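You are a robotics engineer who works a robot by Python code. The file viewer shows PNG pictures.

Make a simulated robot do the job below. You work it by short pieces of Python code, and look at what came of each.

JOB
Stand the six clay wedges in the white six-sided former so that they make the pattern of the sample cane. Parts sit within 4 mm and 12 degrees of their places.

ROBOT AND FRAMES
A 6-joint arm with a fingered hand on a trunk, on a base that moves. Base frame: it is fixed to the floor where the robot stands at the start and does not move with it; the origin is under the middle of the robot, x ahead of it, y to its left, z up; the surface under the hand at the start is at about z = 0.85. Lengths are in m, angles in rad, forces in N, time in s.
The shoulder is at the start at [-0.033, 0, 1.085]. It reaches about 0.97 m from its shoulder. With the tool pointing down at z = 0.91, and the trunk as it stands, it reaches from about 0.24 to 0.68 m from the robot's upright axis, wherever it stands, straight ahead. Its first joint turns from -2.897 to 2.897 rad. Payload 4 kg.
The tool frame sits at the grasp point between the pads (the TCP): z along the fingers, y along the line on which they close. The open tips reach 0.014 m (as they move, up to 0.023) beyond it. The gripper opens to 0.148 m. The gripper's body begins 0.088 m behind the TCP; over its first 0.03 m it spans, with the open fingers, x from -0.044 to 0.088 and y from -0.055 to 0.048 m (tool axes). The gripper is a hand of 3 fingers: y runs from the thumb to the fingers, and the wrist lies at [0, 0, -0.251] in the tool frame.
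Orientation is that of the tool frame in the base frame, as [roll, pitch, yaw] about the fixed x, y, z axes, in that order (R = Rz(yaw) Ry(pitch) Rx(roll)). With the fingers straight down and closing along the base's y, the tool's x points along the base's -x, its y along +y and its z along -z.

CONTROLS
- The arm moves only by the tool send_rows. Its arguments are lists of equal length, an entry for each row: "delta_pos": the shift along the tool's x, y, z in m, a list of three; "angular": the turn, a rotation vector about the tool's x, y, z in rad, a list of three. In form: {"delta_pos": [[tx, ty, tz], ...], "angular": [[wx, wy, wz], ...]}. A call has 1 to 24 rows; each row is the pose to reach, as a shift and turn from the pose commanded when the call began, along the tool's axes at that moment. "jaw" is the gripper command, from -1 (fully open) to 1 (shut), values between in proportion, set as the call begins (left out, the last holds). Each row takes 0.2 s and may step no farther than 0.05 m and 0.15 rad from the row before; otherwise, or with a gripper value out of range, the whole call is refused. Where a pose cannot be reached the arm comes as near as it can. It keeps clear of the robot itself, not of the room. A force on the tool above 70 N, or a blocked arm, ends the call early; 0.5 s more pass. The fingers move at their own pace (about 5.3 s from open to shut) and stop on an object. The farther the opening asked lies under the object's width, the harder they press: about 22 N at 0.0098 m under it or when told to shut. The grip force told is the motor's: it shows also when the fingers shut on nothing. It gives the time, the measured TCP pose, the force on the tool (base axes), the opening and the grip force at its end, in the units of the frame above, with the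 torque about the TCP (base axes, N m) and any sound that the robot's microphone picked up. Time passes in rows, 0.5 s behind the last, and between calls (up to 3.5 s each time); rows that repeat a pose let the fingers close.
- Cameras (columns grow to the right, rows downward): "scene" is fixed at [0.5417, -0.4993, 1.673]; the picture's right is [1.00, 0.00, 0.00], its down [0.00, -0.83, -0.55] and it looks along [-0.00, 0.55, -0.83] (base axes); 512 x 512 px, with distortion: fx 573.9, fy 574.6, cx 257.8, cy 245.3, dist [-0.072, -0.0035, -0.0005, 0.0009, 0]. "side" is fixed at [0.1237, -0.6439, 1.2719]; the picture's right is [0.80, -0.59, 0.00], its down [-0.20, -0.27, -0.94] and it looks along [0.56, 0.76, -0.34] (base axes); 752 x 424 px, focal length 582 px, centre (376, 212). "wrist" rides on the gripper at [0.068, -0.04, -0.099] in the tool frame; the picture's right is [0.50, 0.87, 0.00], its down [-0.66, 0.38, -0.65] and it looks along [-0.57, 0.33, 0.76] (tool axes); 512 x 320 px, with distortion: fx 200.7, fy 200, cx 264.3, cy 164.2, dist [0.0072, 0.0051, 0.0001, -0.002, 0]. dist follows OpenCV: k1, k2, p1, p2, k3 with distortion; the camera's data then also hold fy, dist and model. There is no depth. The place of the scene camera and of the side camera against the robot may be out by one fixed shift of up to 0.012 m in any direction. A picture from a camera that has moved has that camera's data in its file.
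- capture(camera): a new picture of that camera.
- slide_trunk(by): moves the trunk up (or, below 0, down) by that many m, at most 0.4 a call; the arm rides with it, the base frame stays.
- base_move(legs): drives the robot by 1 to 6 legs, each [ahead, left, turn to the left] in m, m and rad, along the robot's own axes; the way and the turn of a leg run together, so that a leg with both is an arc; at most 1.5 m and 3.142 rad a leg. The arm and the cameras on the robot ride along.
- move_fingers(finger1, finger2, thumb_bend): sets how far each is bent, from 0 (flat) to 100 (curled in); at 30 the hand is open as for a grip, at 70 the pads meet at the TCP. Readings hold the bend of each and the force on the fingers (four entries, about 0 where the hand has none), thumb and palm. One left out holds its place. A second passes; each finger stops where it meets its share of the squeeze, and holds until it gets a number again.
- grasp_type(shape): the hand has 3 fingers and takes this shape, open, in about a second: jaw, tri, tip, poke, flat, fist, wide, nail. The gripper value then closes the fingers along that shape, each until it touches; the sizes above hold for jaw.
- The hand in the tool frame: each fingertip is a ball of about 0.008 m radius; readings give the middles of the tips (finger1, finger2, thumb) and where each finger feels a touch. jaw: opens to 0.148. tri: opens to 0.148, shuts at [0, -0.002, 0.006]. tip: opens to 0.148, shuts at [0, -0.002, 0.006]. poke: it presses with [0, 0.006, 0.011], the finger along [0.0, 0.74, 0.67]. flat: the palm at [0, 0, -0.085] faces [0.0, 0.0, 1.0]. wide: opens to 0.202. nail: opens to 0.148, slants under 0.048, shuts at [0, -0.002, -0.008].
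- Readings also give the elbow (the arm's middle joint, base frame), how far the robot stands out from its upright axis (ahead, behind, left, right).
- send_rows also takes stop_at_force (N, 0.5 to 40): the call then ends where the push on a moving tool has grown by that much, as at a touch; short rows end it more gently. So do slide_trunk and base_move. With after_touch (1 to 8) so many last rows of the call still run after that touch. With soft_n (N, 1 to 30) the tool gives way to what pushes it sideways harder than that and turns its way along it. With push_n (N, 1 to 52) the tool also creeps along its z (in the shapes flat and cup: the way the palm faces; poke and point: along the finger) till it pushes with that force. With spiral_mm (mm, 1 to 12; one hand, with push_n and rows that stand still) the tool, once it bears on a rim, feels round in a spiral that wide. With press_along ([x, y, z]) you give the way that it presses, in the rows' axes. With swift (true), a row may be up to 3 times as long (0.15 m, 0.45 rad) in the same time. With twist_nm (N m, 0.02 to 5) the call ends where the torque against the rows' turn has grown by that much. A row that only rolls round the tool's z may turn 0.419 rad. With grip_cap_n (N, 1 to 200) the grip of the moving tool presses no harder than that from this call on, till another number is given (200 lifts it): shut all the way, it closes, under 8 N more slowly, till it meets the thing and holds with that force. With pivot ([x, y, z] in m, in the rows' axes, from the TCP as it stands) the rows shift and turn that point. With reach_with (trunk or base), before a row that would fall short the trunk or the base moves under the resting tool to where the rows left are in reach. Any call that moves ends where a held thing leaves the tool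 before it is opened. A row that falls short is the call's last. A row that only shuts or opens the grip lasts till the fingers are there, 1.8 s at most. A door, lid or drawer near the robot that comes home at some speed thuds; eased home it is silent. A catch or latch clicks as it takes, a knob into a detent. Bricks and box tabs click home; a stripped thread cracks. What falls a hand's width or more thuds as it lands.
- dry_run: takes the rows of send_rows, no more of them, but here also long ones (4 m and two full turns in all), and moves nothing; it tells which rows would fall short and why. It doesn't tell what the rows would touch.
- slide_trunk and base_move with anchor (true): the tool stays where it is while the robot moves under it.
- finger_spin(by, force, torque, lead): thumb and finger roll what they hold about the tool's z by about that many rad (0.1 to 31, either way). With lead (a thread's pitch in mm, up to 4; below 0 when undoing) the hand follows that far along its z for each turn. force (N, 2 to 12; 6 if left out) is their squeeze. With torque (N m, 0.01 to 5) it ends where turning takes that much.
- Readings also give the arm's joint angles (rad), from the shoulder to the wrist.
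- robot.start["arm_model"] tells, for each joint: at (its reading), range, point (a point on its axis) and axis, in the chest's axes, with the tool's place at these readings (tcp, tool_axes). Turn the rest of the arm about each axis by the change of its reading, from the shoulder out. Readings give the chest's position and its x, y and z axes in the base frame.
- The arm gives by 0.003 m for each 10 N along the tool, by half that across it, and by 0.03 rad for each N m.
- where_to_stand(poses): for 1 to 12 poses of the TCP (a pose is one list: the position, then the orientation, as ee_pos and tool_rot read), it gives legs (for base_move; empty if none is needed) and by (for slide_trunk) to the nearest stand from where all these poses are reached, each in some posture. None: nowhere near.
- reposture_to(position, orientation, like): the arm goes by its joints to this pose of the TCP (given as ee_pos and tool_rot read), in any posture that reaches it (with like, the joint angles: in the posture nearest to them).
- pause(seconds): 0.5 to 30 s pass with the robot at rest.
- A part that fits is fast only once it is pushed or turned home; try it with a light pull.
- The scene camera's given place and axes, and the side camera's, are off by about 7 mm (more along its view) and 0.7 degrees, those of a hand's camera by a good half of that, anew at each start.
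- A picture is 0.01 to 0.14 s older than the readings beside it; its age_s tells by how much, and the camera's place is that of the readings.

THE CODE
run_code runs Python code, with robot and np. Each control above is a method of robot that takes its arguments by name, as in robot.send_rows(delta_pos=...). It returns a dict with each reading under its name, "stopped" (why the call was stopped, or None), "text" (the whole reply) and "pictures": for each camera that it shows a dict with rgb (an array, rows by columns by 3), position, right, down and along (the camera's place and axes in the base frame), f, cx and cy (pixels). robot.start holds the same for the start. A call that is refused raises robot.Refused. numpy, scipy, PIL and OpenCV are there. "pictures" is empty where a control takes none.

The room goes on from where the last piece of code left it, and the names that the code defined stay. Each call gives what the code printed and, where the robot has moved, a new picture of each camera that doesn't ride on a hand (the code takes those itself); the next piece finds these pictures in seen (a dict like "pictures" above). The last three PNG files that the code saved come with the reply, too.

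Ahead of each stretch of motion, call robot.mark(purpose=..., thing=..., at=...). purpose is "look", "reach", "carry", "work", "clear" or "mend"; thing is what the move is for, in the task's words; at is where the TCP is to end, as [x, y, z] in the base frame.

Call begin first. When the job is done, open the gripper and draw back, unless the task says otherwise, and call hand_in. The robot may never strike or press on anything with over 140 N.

Request:
begin()

```text
The code runs in /workdir/runs/start0.
time: 0.0
ee_pos: [0.3199, -0.1294, 1.13]
tool_rot: [-3.141, 0.0, 3.141]
contact_force: [-0.3, 1.1, 0.4]
moment: [-0.01, -0.05, 0.03]
opening: 0.148
gripper_force: 0.0
shape: jaw
bend: [30.0, 30.0, 30.0]
finger forces: [0.0, 0.0, 0.0, 0.0, 0.0, 0.1]
fingertips: [[0.0711, 0.0409, 0.0054], [-0.0718, 0.0408, 0.0064], [0.0002, -0.082, 0.0065]]
joint angles: [0.41, -0.154, 0.0, 1.908, 0.068, 1.237, -1.998]
elbow: [0.0078, 0.0098, 1.4571]
trunk travel left (down, up): [-0.238, 0.079]
robot x, y, heading: [-0.0001, 0.0021, -0.001]
stands out: [0.403, 0.298, 0.349, 0.26]
chest position: [-0.0624, -0.0005, 1.0901]
chest axes: [[0.9868, 0.0, -0.162], [0.0, 1.0, 0.0], [0.162, 0.0, 0.9868]]
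at 0 s; pictures: scene, side
```

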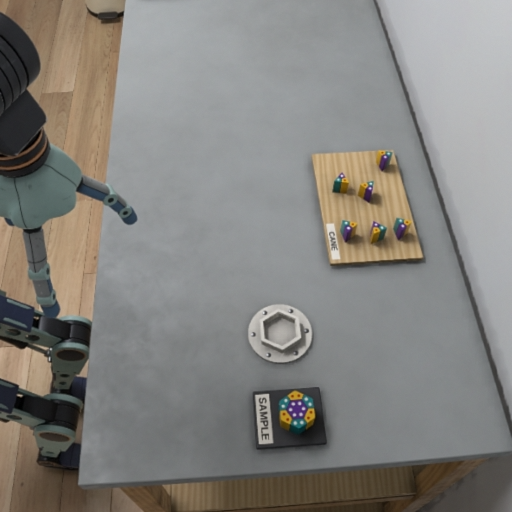

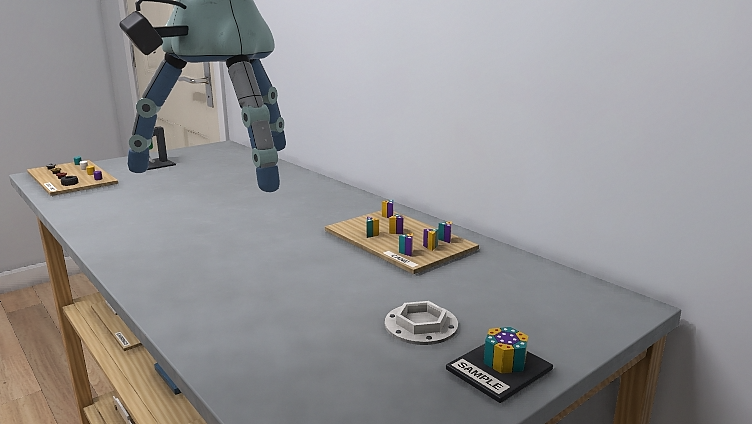

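```python
import cv2, numpy as np
from PIL import Image
print(robot.start.keys())
print(robot.start['arm_model'])
P = robot.start['pictures']
for k,v in P.items():
    print(k, {a:b for a,b in v.items() if a!='rgb'})
def crop(img, x0,y0,x1,y1,s,name):
    c = cv2.resize(img[y0:y1,x0:x1],None,fx=s,fy=s,interpolation=cv2.INTER_CUBIC)
    Image.fromarray(c).save(name)
crop(P['scene']['rgb'],310,135,430,275,8,'a.png')
crop(P['scene']['rgb'],230,295,350,455,7,'b.png')
crop(P['side']['rgb'],320,185,570,410,5,'c.png')
```

```text
dict_keys(['stopped', 'text', 'time', 'ee_pos', 'tool_rot', 'contact_force', 'moment', 'opening', 'gripper_force', 'shape', 'bend', 'finger forces', 'fingertips', 'joint angles', 'elbow', 'trunk travel left (down, up)', 'robot x, y, heading', 'stands out', 'chest position', 'chest axes', 'pictures', 'arm_model'])
{'at': [0.40963, -0.15289, 0.0, 1.90782, 0.06807, 1.23796, -1.9977], 'range': [[-2.86234, 2.86234], [-1.46608, 2.05949], [0.0, 0.0], [0.03491, 2.56563], [-2.86234, 2.86234], [-2.00713, 2.00713], [-3.00197, 3.00197]], 'point': [[0.03, 0.0, -0.1675], [0.03, 0.0, 0.0], [0.0143, 0.0068, 0.111], [0.0122, 0.0078, 0.3758], [0.1183, -0.0383, 0.393], [0.3302, -0.1303, 0.35], [0.3415, -0.1303, 0.2809]], 'axis': [[0.0, 0.0, -1.0], [0.3982, 0.9173, 0.0], [0.0, 0.0, 0.0], [0.3982, 0.9173, 0.0], [0.9018, -0.3915, -0.183], [0.4087, 0.9102, 0.0669], [0.162, -0.0002, -0.9868]], 'slides': [False, False, False, False, False, False, False], 'tcp': [0.3708, -0.1304, 0.1026], 'tool_axes': [[-0.9868, 0.0002, -0.162], [0.0002, 1.0, -0.0002], [0.162, -0.0002, -0.9868]]}
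scene {'position': array([ 0.5417, -0.4993,  1.673 ]), 'right': array([1.    , 0.0035, 0.    ]), 'down': array([ 0.0029, -0.832 , -0.5548]), 'along': array([-0.0019,  0.5548, -0.832 ]), 'f': 573.9, 'cx': 257.8, 'cy': 245.3, 'fy': 574.6, 'dist': array([-0.072 , -0.0035, -0.0005,  0.0009,  0.    ]), 'model': 'radial', 'age_s': 0.071}
wrist {'position': array([ 0.2515, -0.17  ,  1.2326]), 'right': array([-0.5004,  0.8658, -0.0016]), 'down': array([0.6539, 0.3792, 0.6546]), 'along': array([ 0.5674,  0.3266, -0.7559]), 'f': 200.7, 'cx': 264.3, 'cy': 164.2, 'fy': 200.0, 'dist': array([ 0.0072,  0.0051,  0.0001, -0.002 ,  0.    ]), 'model': 'radial', 'age_s': 0.045}
side {'position': array([ 0.1237, -0.6439,  1.2719]), 'right': array([ 0.8046, -0.5938,  0.    ]), 'down': array([-0.2012, -0.2727, -0.9408]), 'along': array([ 0.5587,  0.757 , -0.3389]), 'f': 582.5, 'cx': 376.0, 'cy': 212.0, 'age_s': 0.112}
at 0 s; pictures: a.png, b.png, c.png
```

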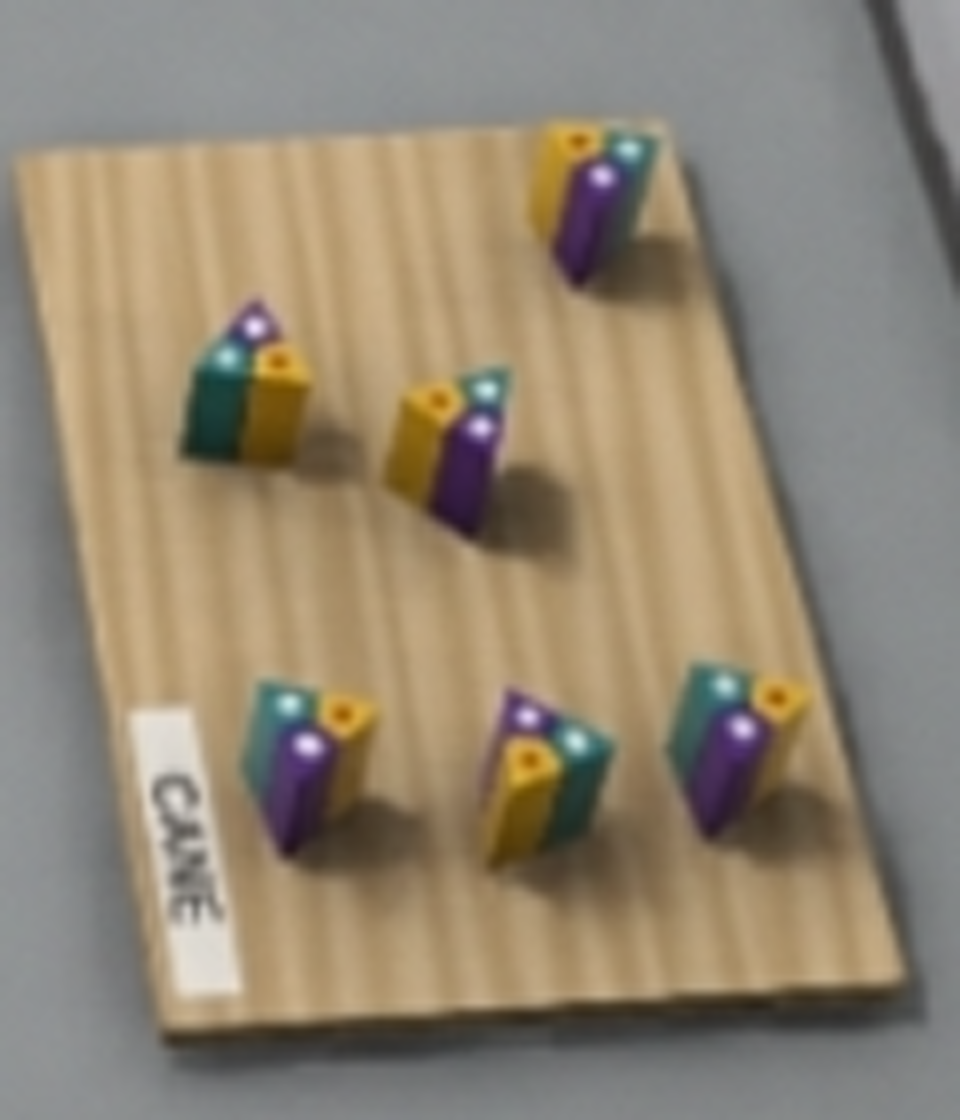

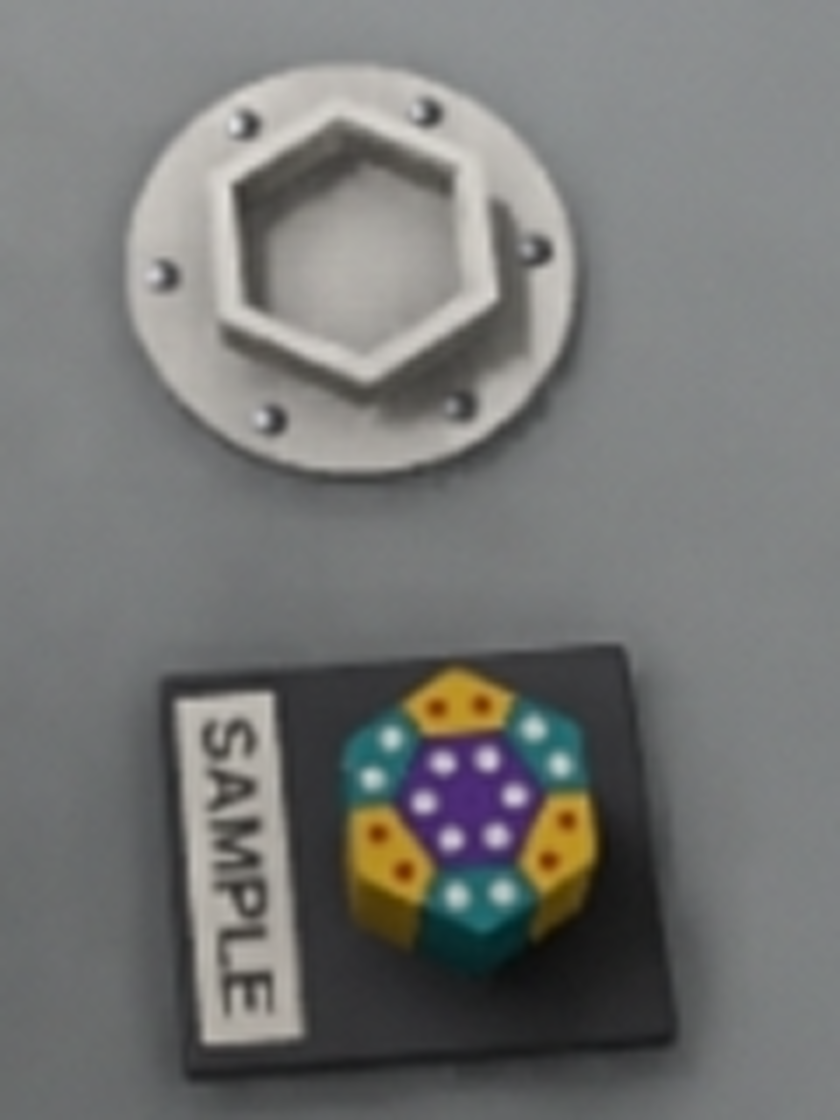

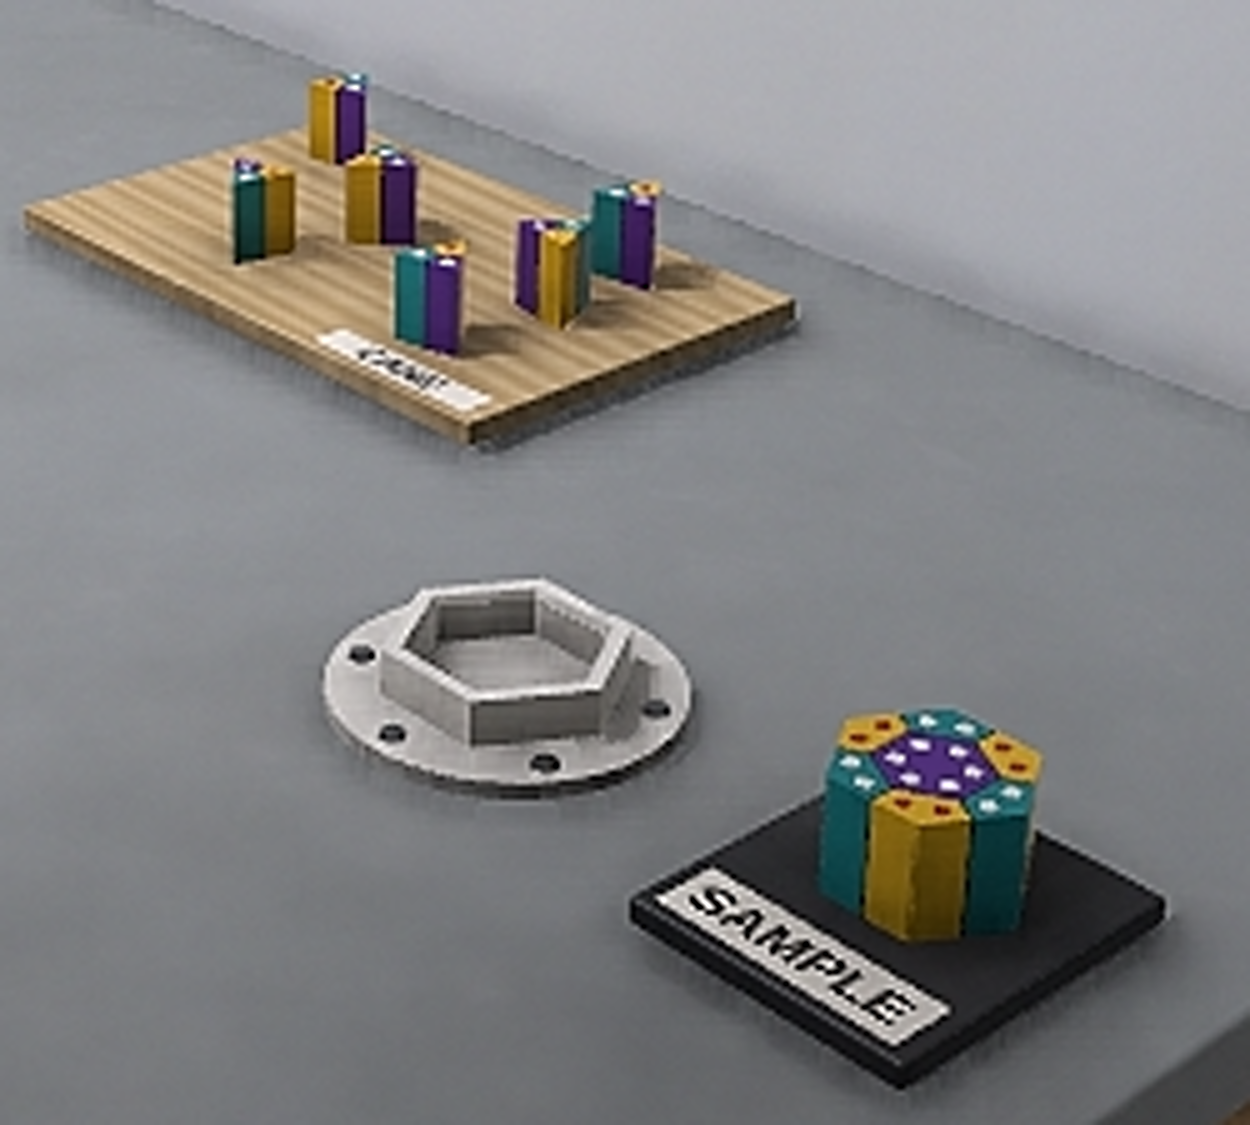

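```python
from scipy.spatial.transform import Rotation as Rot
from scipy.optimize import least_squares
def camK(c):
    K=np.array([[c['f'],0,c['cx']],[0,c.get('fy',c['f']),c['cy']],[0,0,1.]])
    D=np.array(c.get('dist',np.zeros(5)),float)
    R=np.array([c['right'],c['down'],c['along']],float)
    return K,D,R,np.array(c['position'],float)
def proj(c,X):
    K,D,R,p=camK(c)
    X=np.atleast_2d(X).astype(float)
    Xc=(X-p)@R.T
    uv,_=cv2.projectPoints(Xc,np.zeros(3),np.zeros(3),K,D)
    return uv.reshape(-1,2)
def ray(c,uv):
    K,D,R,p=camK(c)
    n=cv2.undistortPoints(np.array(uv,float).reshape(-1,1,2),K,D).reshape(2)
    d=R.T@np.array([n[0],n[1],1.]); return p,d/np.linalg.norm(d)
def onz(c,uv,z):
    p,d=ray(c,uv); return p+d*(z-p[2])/d[2]
def tri(obs):
    A=np.zeros((3,3));b=np.zeros(3)
    for c,uv in obs:
        p,d=ray(c,uv);M=np.eye(3)-np.outer(d,d);A+=M;b+=M@p
    X=np.linalg.solve(A,b)
    return X,[np.round(proj(c,X)[0]-uv,1) for c,uv in obs]
np.set_printoptions(precision=4,suppress=True)
sc,sd=P['scene'],P['side']
def A_(x,y): return np.array([310+(x+.5)/8-.5,135+(y+.5)/8-.5])
def B_(x,y): return np.array([230+(x+.5)/7-.5,295+(y+.5)/7-.5])
def C_(x,y): return np.array([320+(x+.5)/5-.5,185+(y+.5)/5-.5])
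pairs={'board near-left':(A_(162,1030),C_(472,428)),'board near-right':(A_(905,982),C_(795,302)),'board farleft':(A_(15,155),C_(25,212)),
'w red':(A_(343,713),C_(452,247)),'w red2':(A_(776,697),C_(645,188)),'w red3':(A_(578,141),C_(330,83)),
'samp red':(B_(378,833),C_(903,803)),'samp red2':(B_(404,871),C_(941,810)),'samp red3':(B_(567,820),C_(1002,747)),
'bolt':(B_(162,275),C_(392,734)),'bolt2':(B_(268,420),C_(545,764)),'bolt3':(B_(459,407),C_(656,709)),'bolt4':(B_(243,124),C_(362,654)),
'rim':(B_(220,320),C_(470,702)),'rim2':(B_(365,385),C_(603,692)),'rim3':(B_(212,178),C_(382,650)),'rim4':(B_(338,100),C_(425,588))}
for k,(a,b) in pairs.items():
    print(k,*tri([(sc,a),(sd,b)]))
Image.fromarray(cv2.resize(P['wrist']['rgb'],None,fx=2,fy=2,interpolation=cv2.INTER_CUBIC)).save('a.png')
```

```text
board near-left [ 0.6602 -0.0095  0.8787] [array([1.9, 2.6]), array([-3. , -1.5])]
board near-right [0.8143 0.0018 0.8788] [array([2. , 2.9]), array([-3.1, -1.3])]
board farleft [0.6419 0.2267 0.8819] [array([1.9, 2.2]), array([-2.5, -1.4])]
w red [0.6971 0.0456 0.913 ] [array([1.8, 2.4]), array([-2.6, -1.3])]
w red2 [0.787  0.0497 0.9125] [array([2. , 2.7]), array([-2.9, -1.3])]
w red3 [0.7639 0.201  0.9149] [array([2. , 2.5]), array([-2.6, -1.4])]
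samp red [ 0.5774 -0.2631  0.904 ] [array([1.3, 2.2]), array([-2.8, -1.2])]
samp red2 [ 0.5821 -0.2705  0.904 ] [array([1.2, 2.1]), array([-2.7, -1.1])]
samp red3 [ 0.614  -0.2607  0.9041] [array([1.3, 2.3]), array([-2.8, -1.2])]
bolt [ 0.5345 -0.1303  0.8725] [array([1.2, 1.7]), array([-2.2, -1.1])]
bolt2 [ 0.5574 -0.1639  0.872 ] [array([1.3, 1.9]), array([-2.4, -1.1])]
bolt3 [ 0.5982 -0.1611  0.8722] [array([1.3, 2. ]), array([-2.5, -1.1])]
bolt4 [ 0.5524 -0.0943  0.8734] [array([1.3, 1.8]), array([-2.3, -1.1])]
rim [ 0.547  -0.1465  0.8852] [array([1.2, 1.7]), array([-2.2, -1.1])]
rim2 [ 0.5778 -0.1619  0.8849] [array([1.4, 2.2]), array([-2.7, -1.3])]
rim3 [ 0.5451 -0.113   0.8854] [array([1.1, 1.5]), array([-1.9, -1. ])]
rim4 [ 0.573  -0.0956  0.8874] [array([1.4, 1.9]), array([-2.3, -1.1])]
at 0 s; pictures: a.png
```

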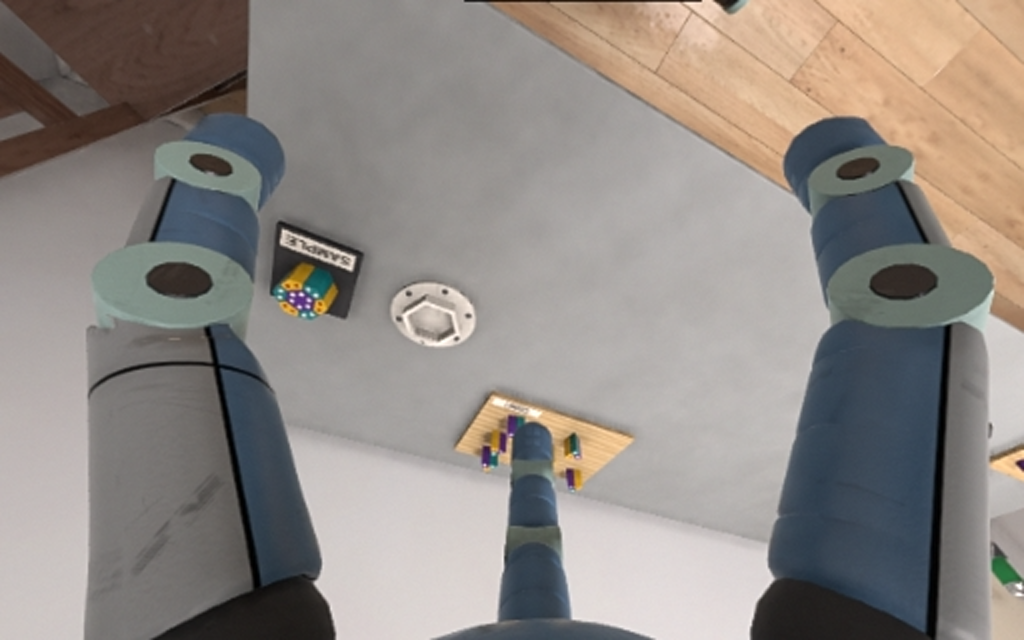

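```python
dots={ # purple, teal, yellow(red) dots in crop A
'A':[(309,745),(289,703),(343,713)],
'B':[(528,716),(576,741),(529,761)],
'C':[(742,727),(725,684),(776,697)],
'D':[(255,327),(227,356),(279,360)],
'E':[(481,427),(487,389),(439,401)],
'F':[(602,176),(628,148),(578,141)]}
for k,v in dots.items():
    X=np.array([onz(sc,A_(*p),0.90) for p in v]); c=X.mean(0)
    ang=np.degrees(np.arctan2(*(X-c)[:,1::-1].T))
    print(k,c,ang,np.linalg.norm(X-c,axis=1))
for uv in [(80,487),(95,300),(110,150),(125,2),(511,452),(375,2)]:
    print(uv,onz(sc,uv,0.85))
for uv in [(85,465),(40,462),(88,325),(82,400)]:
    print(uv,[onz(sc,uv,z) for z in (0,0.2,0.4)])
poses=[[0.70,0.05,0.90,np.pi,0,np.pi],[0.79,0.055,0.90,np.pi,0,np.pi],[0.775,0.21,0.90,np.pi,0,np.pi],[0.775,0.21,0.97,np.pi,0,np.pi],[0.575,-0.125,0.89,np.pi,0,np.pi],[0.575,-0.125,0.97,np.pi,0,np.pi]]
print(robot.where_to_stand(poses=poses))
crop(P['scene']['rgb'],0,130,170,512,3,'a.png')
crop(P['side']['rgb'],0,0,376,424,3,'b.png')
```

```text
A [0.6909 0.058  0.9   ] [-103.4286  137.2924   16.757 ] [0.0065 0.0065 0.0066]
B [0.7385 0.0533 0.9   ] [ 114.8352   -3.5628 -124.6053] [0.0065 0.0066 0.0067]
C [0.7823 0.0629 0.9   ] [-108.1564  130.721    13.4668] [0.0066 0.0063 0.0064]
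D [0.6863 0.1588 0.9   ] [  82.6702 -158.1134  -33.5171] [0.006  0.0065 0.0064]
E [0.7322 0.1426 0.9   ] [-71.6336  46.7183 168.9256] [0.0063 0.0065 0.0066]
F [0.7706 0.2166 0.9   ] [-98.3543  19.8662 140.4556] [0.0065 0.0065 0.0067]
(80, 487) [ 0.2975 -0.3488  0.85  ]
(95, 300) [ 0.2745 -0.0586  0.85  ]
(110, 150) [0.2502 0.2719 0.85  ]
(125, 2) [0.2101 0.7672 0.85  ]
(511, 452) [ 0.8998 -0.3013  0.85  ]
(375, 2) [0.8248 0.7675 0.85  ]
(85, 465) [array([ 0.0503, -0.1332,  0.    ]), array([ 0.1091, -0.177 ,  0.2   ]), array([ 0.1678, -0.2208,  0.4   ])]
(40, 462) [array([-0.0811, -0.1281,  0.    ]), array([-0.0067, -0.1725,  0.2   ]), array([ 0.0678, -0.2168,  0.4   ])]
(88, 325) [array([-0.0101,  0.305 ,  0.    ]), array([0.0559, 0.2088, 0.2   ]), array([0.1218, 0.1127, 0.4   ])]
(82, 400) [array([0.0114, 0.0564, 0.    ]), array([ 0.0748, -0.0101,  0.2   ]), array([ 0.1382, -0.0765,  0.4   ])]
{'stopped': None, 'text': 'legs: [[0.15, 0.075, 0.0]]\nby: 0.0', 'legs': [[0.15, 0.075, 0.0]], 'by': 0.0, 'pictures': {}}
at 0 s; pictures: scene, side, a.png, b.png
```

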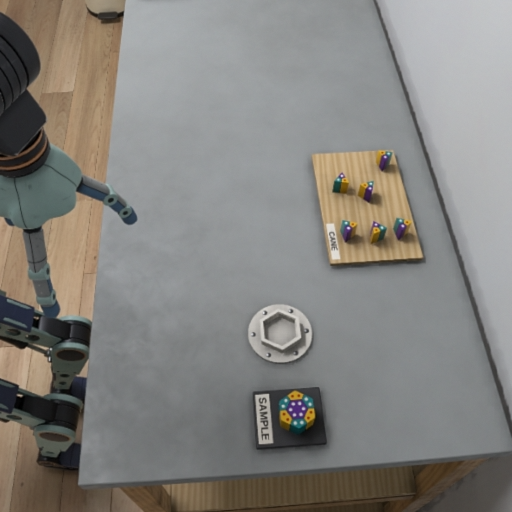

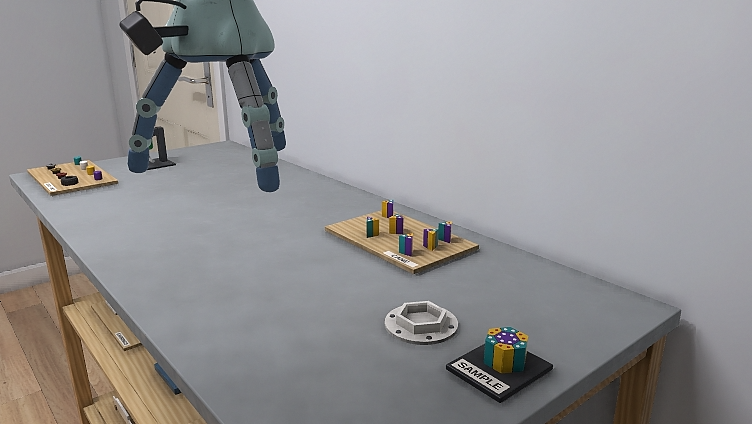

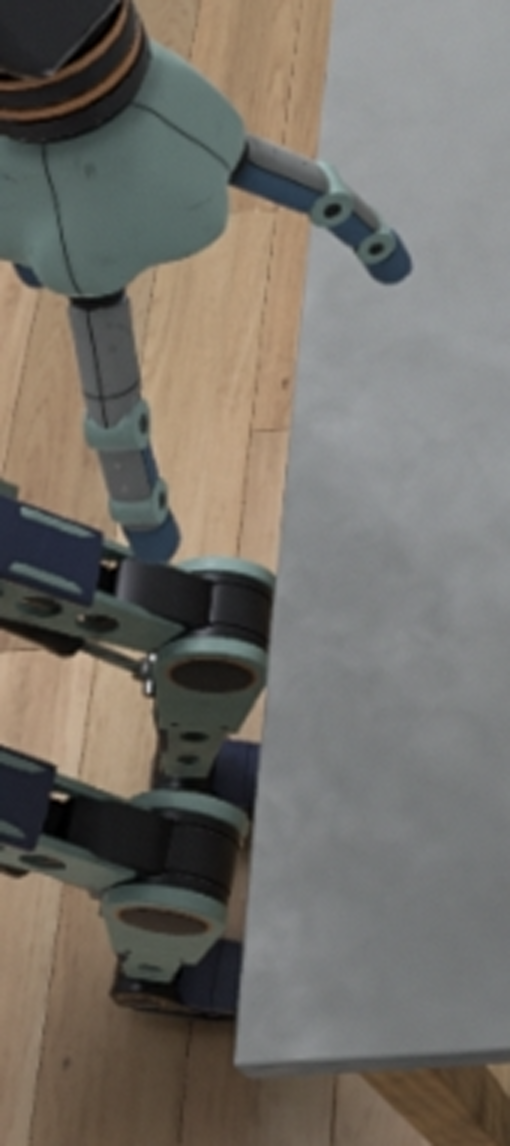

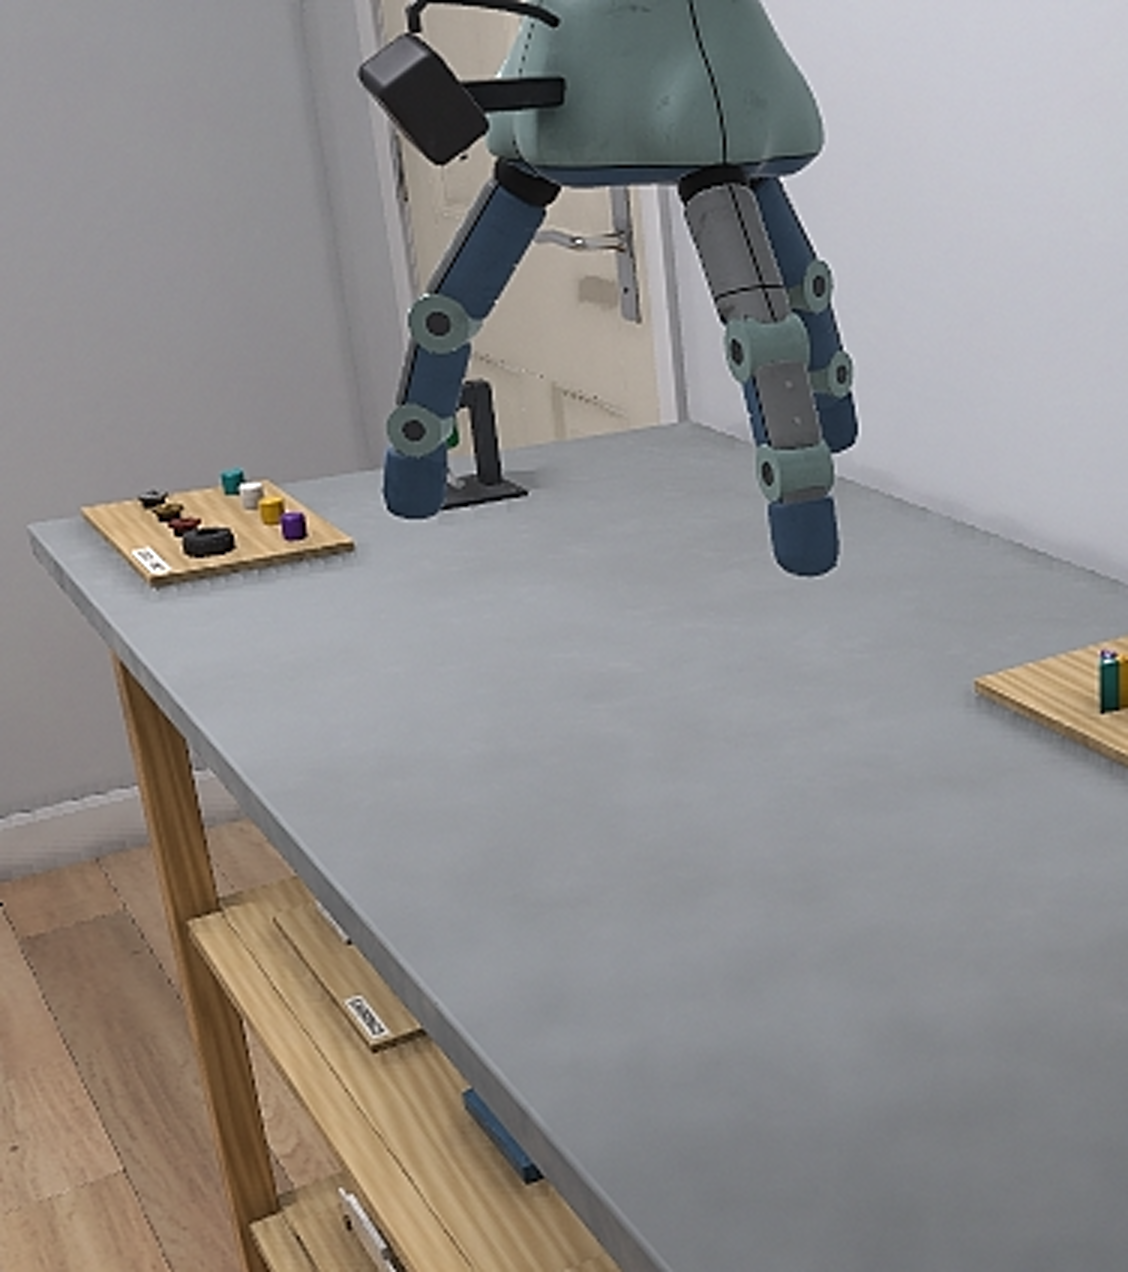

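```python
def S3(x,y): return np.array([(x+.5)/3-.5,(y+.5)/3-.5])
cor=onz(sd,S3(30,525),0.85); e2=onz(sd,S3(665,1271),0.85); cb=onz(sd,S3(690,422),0.85)
print(cor,e2,cb)
u=(cor-e2)/np.linalg.norm(cor-e2); n=np.array([u[1],-u[0],0])
for name,uv in [('legL',S3(113,660)),('legR',S3(185,800)),('shelf0',S3(190,925)),('shelf1',S3(430,1265))]:
    print(name,[(z,round((onz(sd,uv,z)-cor)@n,3),round((onz(sd,uv,z)-cor)@u,3)) for z in (0.8,0.75,0.7,0.65,0.6,0.55,0.5,0.45)])
c0=onz(sc,(80,485),0.85)
for name,uv in [('leg',(120,487)),('leg2',(165,485))]:
    print(name,[(z,round((onz(sc,uv,z)-c0)@n,3),round((onz(sc,uv,z)-c0)@u,3)) for z in (0.8,0.75,0.7,0.65,0.6,0.55,0.5,0.45)])
for dx,dy in [(0.10,0.1),(0.11,0.1),(0.12,0.1),(0.13,0.1),(0.14,0.1),(0.13,0.06),(0.14,0.06)]:
    ps=[[p[0]-dx,p[1]-dy]+p[2:] for p in poses]
    print(dx,dy,robot.where_to_stand(poses=ps)['text'])
r=robot.capture(camera='wrist'); print(r['text']); print({a:b for a,b in r['pictures']['wrist'].items() if a!='rgb'})
r2=robot.capture(camera='wrist')
print(np.std(r['pictures']['wrist']['rgb'].astype(float)-r2['pictures']['wrist']['rgb']))
print(np.std(seen['scene']['rgb'].astype(float)-sc['rgb']))
print(r.keys())
```

```text
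[0.223  1.0944 0.85  ] [ 0.2924 -0.138   0.85  ] [0.8447 1.1328 0.85  ]
legL [(0.8, np.float64(0.004), np.float64(-0.263)), (0.75, np.float64(0.026), np.float64(-0.108)), (0.7, np.float64(0.047), np.float64(0.048)), (0.65, np.float64(0.068), np.float64(0.203)), (0.6, np.float64(0.09), np.float64(0.359)), (0.55, np.float64(0.111), np.float64(0.514)), (0.5, np.float64(0.132), np.float64(0.669)), (0.45, np.float64(0.154), np.float64(0.825))]
legR [(0.8, np.float64(-0.015), np.float64(-0.574)), (0.75, np.float64(0.004), np.float64(-0.452)), (0.7, np.float64(0.023), np.float64(-0.33)), (0.65, np.float64(0.043), np.float64(-0.207)), (0.6, np.float64(0.062), np.float64(-0.085)), (0.55, np.float64(0.081), np.float64(0.038)), (0.5, np.float64(0.1), np.float64(0.16)), (0.45, np.float64(0.12), np.float64(0.283))]
shelf0 [(0.8, np.float64(-0.053), np.float64(-0.751)), (0.75, np.float64(-0.037), np.float64(-0.648)), (0.7, np.float64(-0.022), np.float64(-0.544)), (0.65, np.float64(-0.007), np.float64(-0.44)), (0.6, np.float64(0.009), np.float64(-0.337)), (0.55, np.float64(0.024), np.float64(-0.233)), (0.5, np.float64(0.039), np.float64(-0.129)), (0.45, np.float64(0.054), np.float64(-0.026))]
shelf1 [(0.8, np.float64(-0.047), np.float64(-1.113)), (0.75, np.float64(-0.031), np.float64(-1.047)), (0.7, np.float64(-0.016), np.float64(-0.982)), (0.65, np.float64(0.0), np.float64(-0.916)), (0.6, np.float64(0.016), np.float64(-0.851)), (0.55, np.float64(0.032), np.float64(-0.785)), (0.5, np.float64(0.048), np.float64(-0.72)), (0.45, np.float64(0.064), np.float64(-0.655))]
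leg [(0.8, np.float64(0.045), np.float64(0.005)), (0.75, np.float64(0.034), np.float64(0.015)), (0.7, np.float64(0.023), np.float64(0.025)), (0.65, np.float64(0.012), np.float64(0.035)), (0.6, np.float64(0.001), np.float64(0.045)), (0.55, np.float64(-0.01), np.float64(0.055)), (0.5, np.float64(-0.021), np.float64(0.064)), (0.45, np.float64(-0.032), np.float64(0.074))]
leg2 [(0.8, np.float64(0.11), np.float64(0.006)), (0.75, np.float64(0.103), np.float64(0.015)), (0.7, np.float64(0.096), np.float64(0.025)), (0.65, np.float64(0.088), np.float64(0.035)), (0.6, np.float64(0.081), np.float64(0.045)), (0.55, np.float64(0.074), np.float64(0.055)), (0.5, np.float64(0.067), np.float64(0.065)), (0.45, np.float64(0.06), np.float64(0.075))]
0.1 0.1 legs: [[0.15, 0.0, 0.0]]
by: 0.0
0.11 0.1 legs: [[0.15, 0.0, 0.0]]
by: 0.0
0.12 0.1 legs: [[0.15, 0.0, 0.0]]
by: 0.0
0.13 0.1 legs: [[0.15, 0.0, 0.0]]
by: 0.0
0.14 0.1 legs: [[0.15, 0.0, 0.0]]
by: 0.0
0.13 0.06 legs: [[0.15, 0.0, 0.0]]
by: 0.0
0.14 0.06 legs: [[0.15, 0.0, 0.0]]
by: 0.0
taken
{'position': array([ 0.2515, -0.17  ,  1.2326]), 'right': array([-0.5004,  0.8658, -0.0016]), 'down': array([0.6539, 0.3792, 0.6546]), 'along': array([ 0.5674,  0.3266, -0.7559]), 'f': 200.7, 'cx': 264.3, 'cy': 164.2, 'fy': 200.0, 'dist': array([ 0.0072,  0.0051,  0.0001, -0.002 ,  0.    ]), 'model': 'radial', 'age_s': 0.045}
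1.545690136893666
1.0858183238351746
dict_keys(['stopped', 'text', 'taken', 'pictures'])
at 0 s; pictures: scene, side
```

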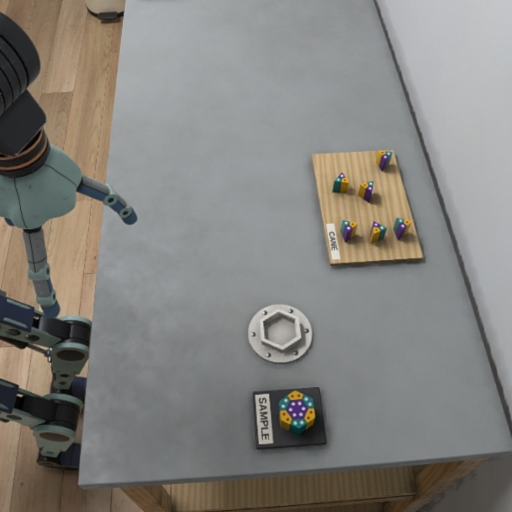

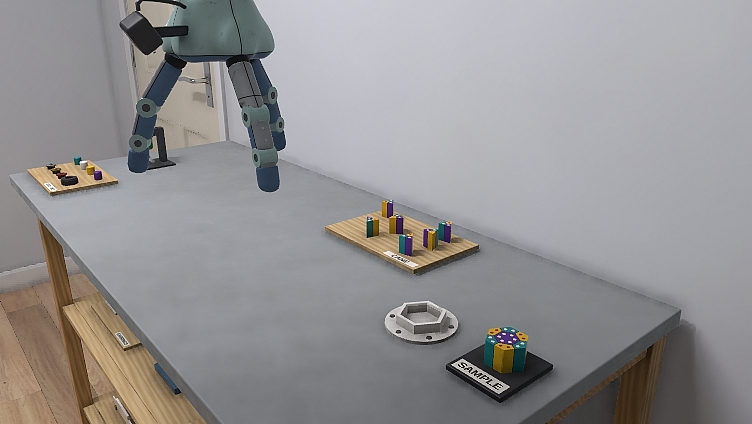

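```python
def Rt(psi): return Rot.from_euler('z',psi,degrees=True).as_matrix()@np.diag([-1.,1,-1])
cmd={'p':np.array([0.32,-0.13,1.13]),'R':Rt(0)}
def rows_of(ps,Rs):
    dp=[(cmd['R'].T@(np.array(p)-cmd['p'])).tolist() for p in ps]
    an=[Rot.from_matrix(cmd['R'].T@R).as_rotvec().tolist() for R in Rs]
    return dict(delta_pos=dp,angular=an)
for dx,dy in [(0.12,0.09),(0.13,0.09),(0.14,0.09),(0.15,0.08)]:
    s=np.array([dx,dy,0])
    ps=[np.array(p)-s for p in [(0.69,0.058,0.9),(0.787,0.063,0.9),(0.787,0.063,0.96),(0.775,0.217,0.96),(0.775,0.217,0.9),(0.56,-0.13,0.9)]]
    Rs=[Rt(a) for a in (47,42,42,51,51,90)]
    print(dx,dy,robot.dry_run(**rows_of(ps,Rs))['text'])
```

```text
0.12 0.09 would fall short: row 6 (row 6: joint 6 at its end (1 is at the shoulder); short by 0.162 m and 0.279 rad; another posture of the arm reaches the last pose; with reach_with the robot looks for a place from which the rows are in reach)
fingertips at the last pose, as now bent (base frame): [[0.399, -0.291, 0.895], [0.399, -0.149, 0.895], [0.522, -0.22, 0.895]]
0.13 0.09 would fall short: row 6 (row 6: joint 6 at its end (1 is at the shoulder); short by 0.161 m and 0.279 rad; another posture of the arm reaches the last pose; with reach_with the robot looks for a place from which the rows are in reach)
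fingertips at the last pose, as now bent (base frame): [[0.389, -0.291, 0.895], [0.389, -0.149, 0.895], [0.512, -0.22, 0.895]]
0.14 0.09 would fall short: row 6 (row 6: joint 6 at its end (1 is at the shoulder); short by 0.168 m and 0.279 rad; another posture of the arm reaches the last pose; with reach_with the robot looks for a place from which the rows are in reach)
fingertips at the last pose, as now bent (base frame): [[0.379, -0.291, 0.895], [0.379, -0.149, 0.895], [0.502, -0.22, 0.895]]
0.15 0.08 would fall short: row 6 (row 6: joint 6 at its end (1 is at the shoulder); short by 0.16 m and 0.279 rad; another posture of the arm reaches the last pose; with reach_with the robot looks for a place from which the rows are in reach)
fingertips at the last pose, as now bent (base frame): [[0.369, -0.281, 0.895], [0.369, -0.139, 0.895], [0.492, -0.21, 0.895]]
at 0 s; pictures: scene, side
```

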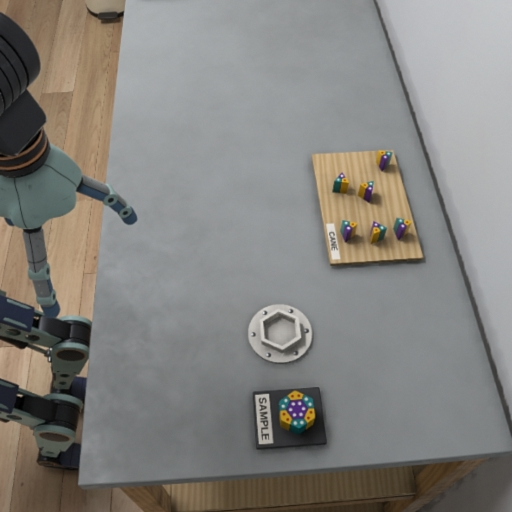

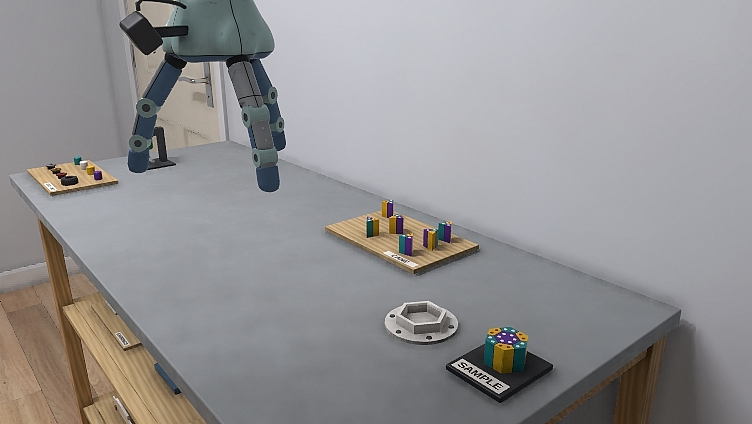

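```python
LOG=[]
def grab(cam,n=4):
    ims=[robot.capture(camera=cam)['pictures'][cam] for _ in range(n)]
    c=dict(ims[-1]); c['img']=np.mean([i['rgb'].astype(np.float32) for i in ims],0); c['rgb']=np.clip(c['img']+.5,0,255).astype(np.uint8)
    return c
def snap(r,name):
    e=dict(name=name,r={k:v for k,v in r.items() if k!='pictures'},wrist=grab('wrist'),scene=grab('scene',2),side=grab('side',2),cmd=dict(p=cmd['p'].copy(),R=cmd['R'].copy()))
    e['p']=np.array(r['ee_pos']); e['R']=Rot.from_euler('xyz',r['tool_rot']).as_matrix()
    LOG.append(e)
    w=e['wrist']; print(len(LOG)-1,name,'cam in tool',e['R'].T@(w['position']-e['p']), (np.array([w['right'],w['down'],w['along']])@e['R']).ravel())
    Image.fromarray(cv2.resize(w['rgb'],None,fx=2,fy=2,interpolation=cv2.INTER_CUBIC)).save('w.png')
    return e
snap(robot.start,'start')
robot.mark(purpose='reach',thing='clay wedges',at=[0.455,-0.045,1.13])
r=robot.base_move(legs=[[0.135,0.085,0.0]])
print(r['text'])
snap(r,'stand')
```

```text
0 start cam in tool [ 0.0684 -0.0407 -0.1026] [ 0.5009  0.8655  0.0011 -0.6537  0.3792 -0.6548 -0.5672  0.3274  0.7557]
time: 1.9
ee_pos: [0.4562, -0.0434, 1.1314]
tool_rot: [-3.141, -0.001, -3.139]
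contact_force: [0.6, -0.4, -0.1]
moment: [0.02, 0.0, -0.01]
opening: 0.148
gripper_force: 0.1
shape: jaw
bend: [30.0, 30.0, 30.0]
finger forces: [0.0, 0.0, 0.0, 0.0, 0.0, 0.0]
fingertips: [[0.0711, 0.0409, 0.0054], [-0.0718, 0.0408, 0.0064], [0.0002, -0.082, 0.0065]]
joint angles: [0.41, -0.154, 0.0, 1.908, 0.068, 1.237, -1.998]
elbow: [0.1462, 0.0953, 1.4591]
trunk travel left (down, up): [-0.238, 0.079]
robot x, y, heading: [0.1364, 0.0888, -0.001]
stands out: [0.402, 0.298, 0.349, 0.26]
chest position: [0.0735, 0.0851, 1.0907]
chest axes: [[0.9868, 0.0042, -0.1617], [-0.0042, 1.0, 0.0002], [0.1617, 0.0005, 0.9868]]
1 stand cam in tool [ 0.0695 -0.0396 -0.0998] [ 0.501   0.8654  0.0008 -0.6541  0.3792 -0.6545 -0.5667  0.3273  0.7561]
at 2 s; pictures: scene, side, w.png
```

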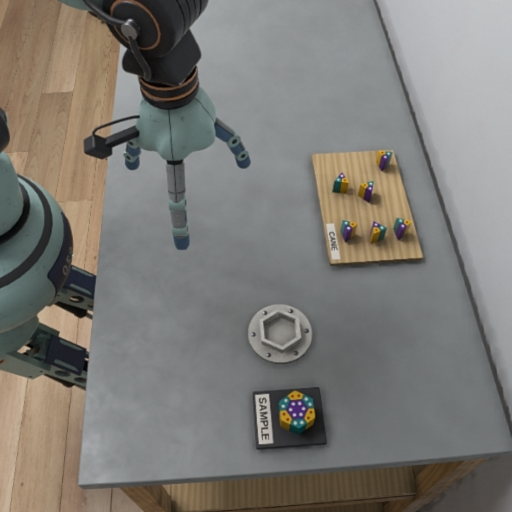

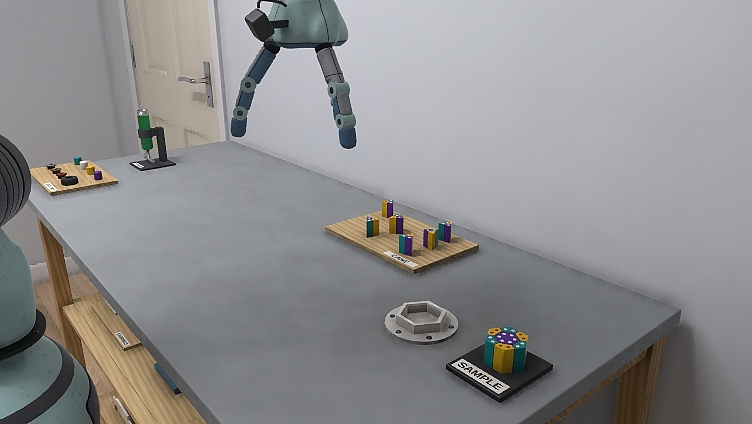

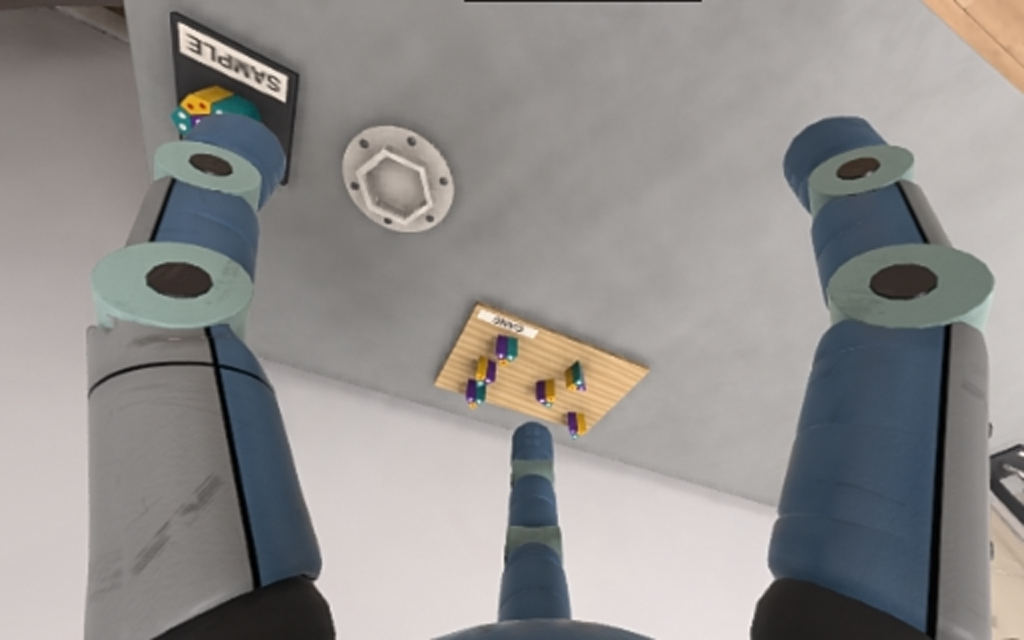

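```python
from scipy.interpolate import PchipInterpolator
from scipy.spatial.transform import Slerp
cmd['p']=np.array([0.4562,-0.0434,1.1305]); cmd['R']=Rt(0.1)
def ease(n):
    t=np.arange(1,n+1)/n
    return 0.5-0.5*np.cos(np.pi*t)
def bez(pts,s):
    pts=[np.array(p,float) for p in pts]
    u=np.linspace(0,1,200)[:,None]
    q=[np.tile(p,(200,1)) for p in pts]
    while len(q)>1: q=[a*(1-u)+b*u for a,b in zip(q[:-1],q[1:])]
    q=q[0]; L=np.r_[0,np.cumsum(np.linalg.norm(np.diff(q,axis=0),axis=1))]
    if L[-1]<1e-9: return np.tile(q[0],(len(s),1))
    return np.stack([np.interp(s*L[-1],L,q[:,i]) for i in range(3)],1)
def plan(p,R,n,via=(),rs=(0,1)):
    s=ease(n); ps=bez([cmd['p'],*via,p],s)
    sr=np.clip((s-rs[0])/(rs[1]-rs[0]),0,1)
    Rs=Slerp([0,1],Rot.from_matrix([cmd['R'],R]))(sr).as_matrix()
    return ps,Rs
def brief(r):
    print({k:r[k] for k in ('stopped','time','ee_pos','tool_rot','contact_force','moment','opening','gripper_force','bend','finger forces','fingertips','joint angles','chest position') if k in r})
    ex=[l for l in r['text'].split('\n') if l.split(':')[0] not in robot.start]
    if ex: print(ex)
def send(ps,Rs,**kw):
    r=robot.send_rows(**rows_of(ps,Rs),**kw)
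    if r['stopped'] is None: cmd['p']=np.array(ps[-1],float); cmd['R']=np.array(Rs[-1])
    else: cmd['p']=np.array(r['ee_pos']); cmd['R']=Rot.from_euler('xyz',r['tool_rot']).as_matrix()
    brief(r); print('meas-cmd mm',1000*(np.array(r['ee_pos'])-cmd['p']),'deg',np.degrees(Rot.from_matrix(Rot.from_euler('xyz',r['tool_rot']).as_matrix()@cmd['R'].T).as_rotvec()))
    return r
def go(p,R,n,via=(),rs=(0,1),**kw):
    return send(*plan(p,R,n,via,rs),**kw)
def jaw(o): return 1-o/0.074
tgt=[0.691,0.055,0.955]
print(robot.dry_run(**rows_of(*plan(tgt,Rt(-73),18,via=[[0.68,0.05,1.06]])))['text'])
robot.mark(purpose='reach',thing='clay wedge',at=tgt)
r=go(tgt,Rt(-73),18,via=[[0.68,0.05,1.06]],jaw=jaw(0.032))
snap(r,'overA')
```

```text
every row is in reach
fingertips at the last pose, as now bent (base frame): [[0.71, 0.136, 0.95], [0.752, 0.0, 0.95], [0.613, 0.032, 0.95]]
{'stopped': None, 'time': 5.8, 'ee_pos': [0.6906, 0.0551, 0.9549], 'tool_rot': [-3.138, 0.0, 1.874], 'contact_force': [-1.1, 0.0, 0.0], 'moment': [0.01, 0.0, 0.02], 'opening': 0.0316, 'gripper_force': 0.0, 'bend': [61.0, 61.0, 62.0], 'finger forces': [0.1, 0.0, 0.1, 0.0, 0.0, 0.0], 'fingertips': [[0.0209, 0.0122, 0.0062], [-0.0209, 0.0119, 0.0056], [-0.0002, -0.024, 0.0057]], 'joint angles': [0.058, 0.539, 0.0, 1.395, 0.01, 1.051, -0.36], 'chest position': [0.074, 0.0854, 1.0907]}
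["joints allow a turn about the tool's z of: [3.316, -2.618]"]
meas-cmd mm [-0.4  0.1 -0.1] deg [-0.0608  0.1967  0.3723]
2 overA cam in tool [ 0.0704 -0.0391 -0.1014] [ 0.4983  0.867  -0.0006 -0.6569  0.377  -0.6529 -0.5658  0.3256  0.7575]
at 6 s; pictures: scene, side, w.png
```

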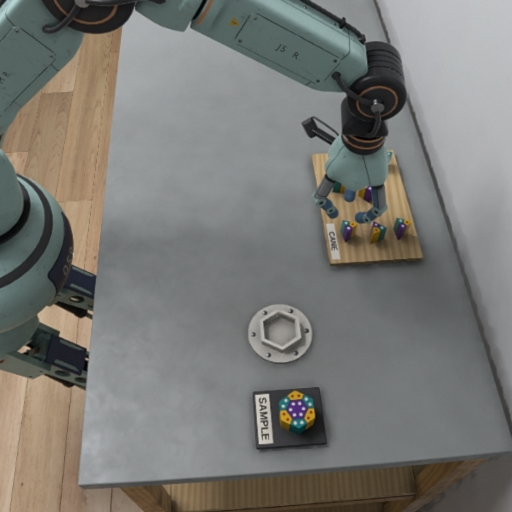

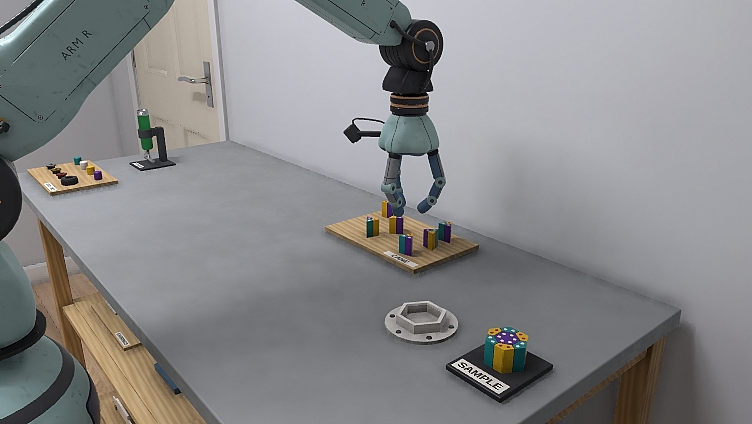

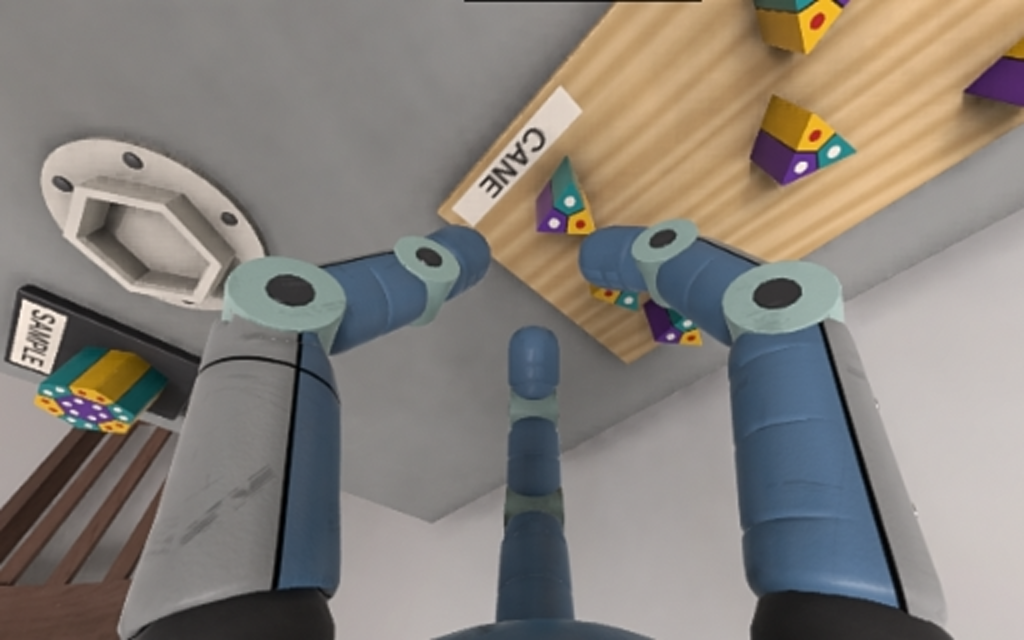

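```python
e=LOG[2]
crop(e['wrist']['rgb'],190,40,370,220,6,'a.png')
crop(e['wrist']['rgb'],0,60,160,230,6,'b.png')
a=cv2.resize(e['side']['rgb'][165:275,360:470],None,fx=6,fy=6,interpolation=cv2.INTER_CUBIC)
b=cv2.resize(e['scene']['rgb'][160:270,305:415],None,fx=6,fy=6,interpolation=cv2.INTER_CUBIC)
Image.fromarray(np.hstack([a,b])).save('c.png')
```

```text
at 6 s; pictures: a.png, b.png, c.png
```

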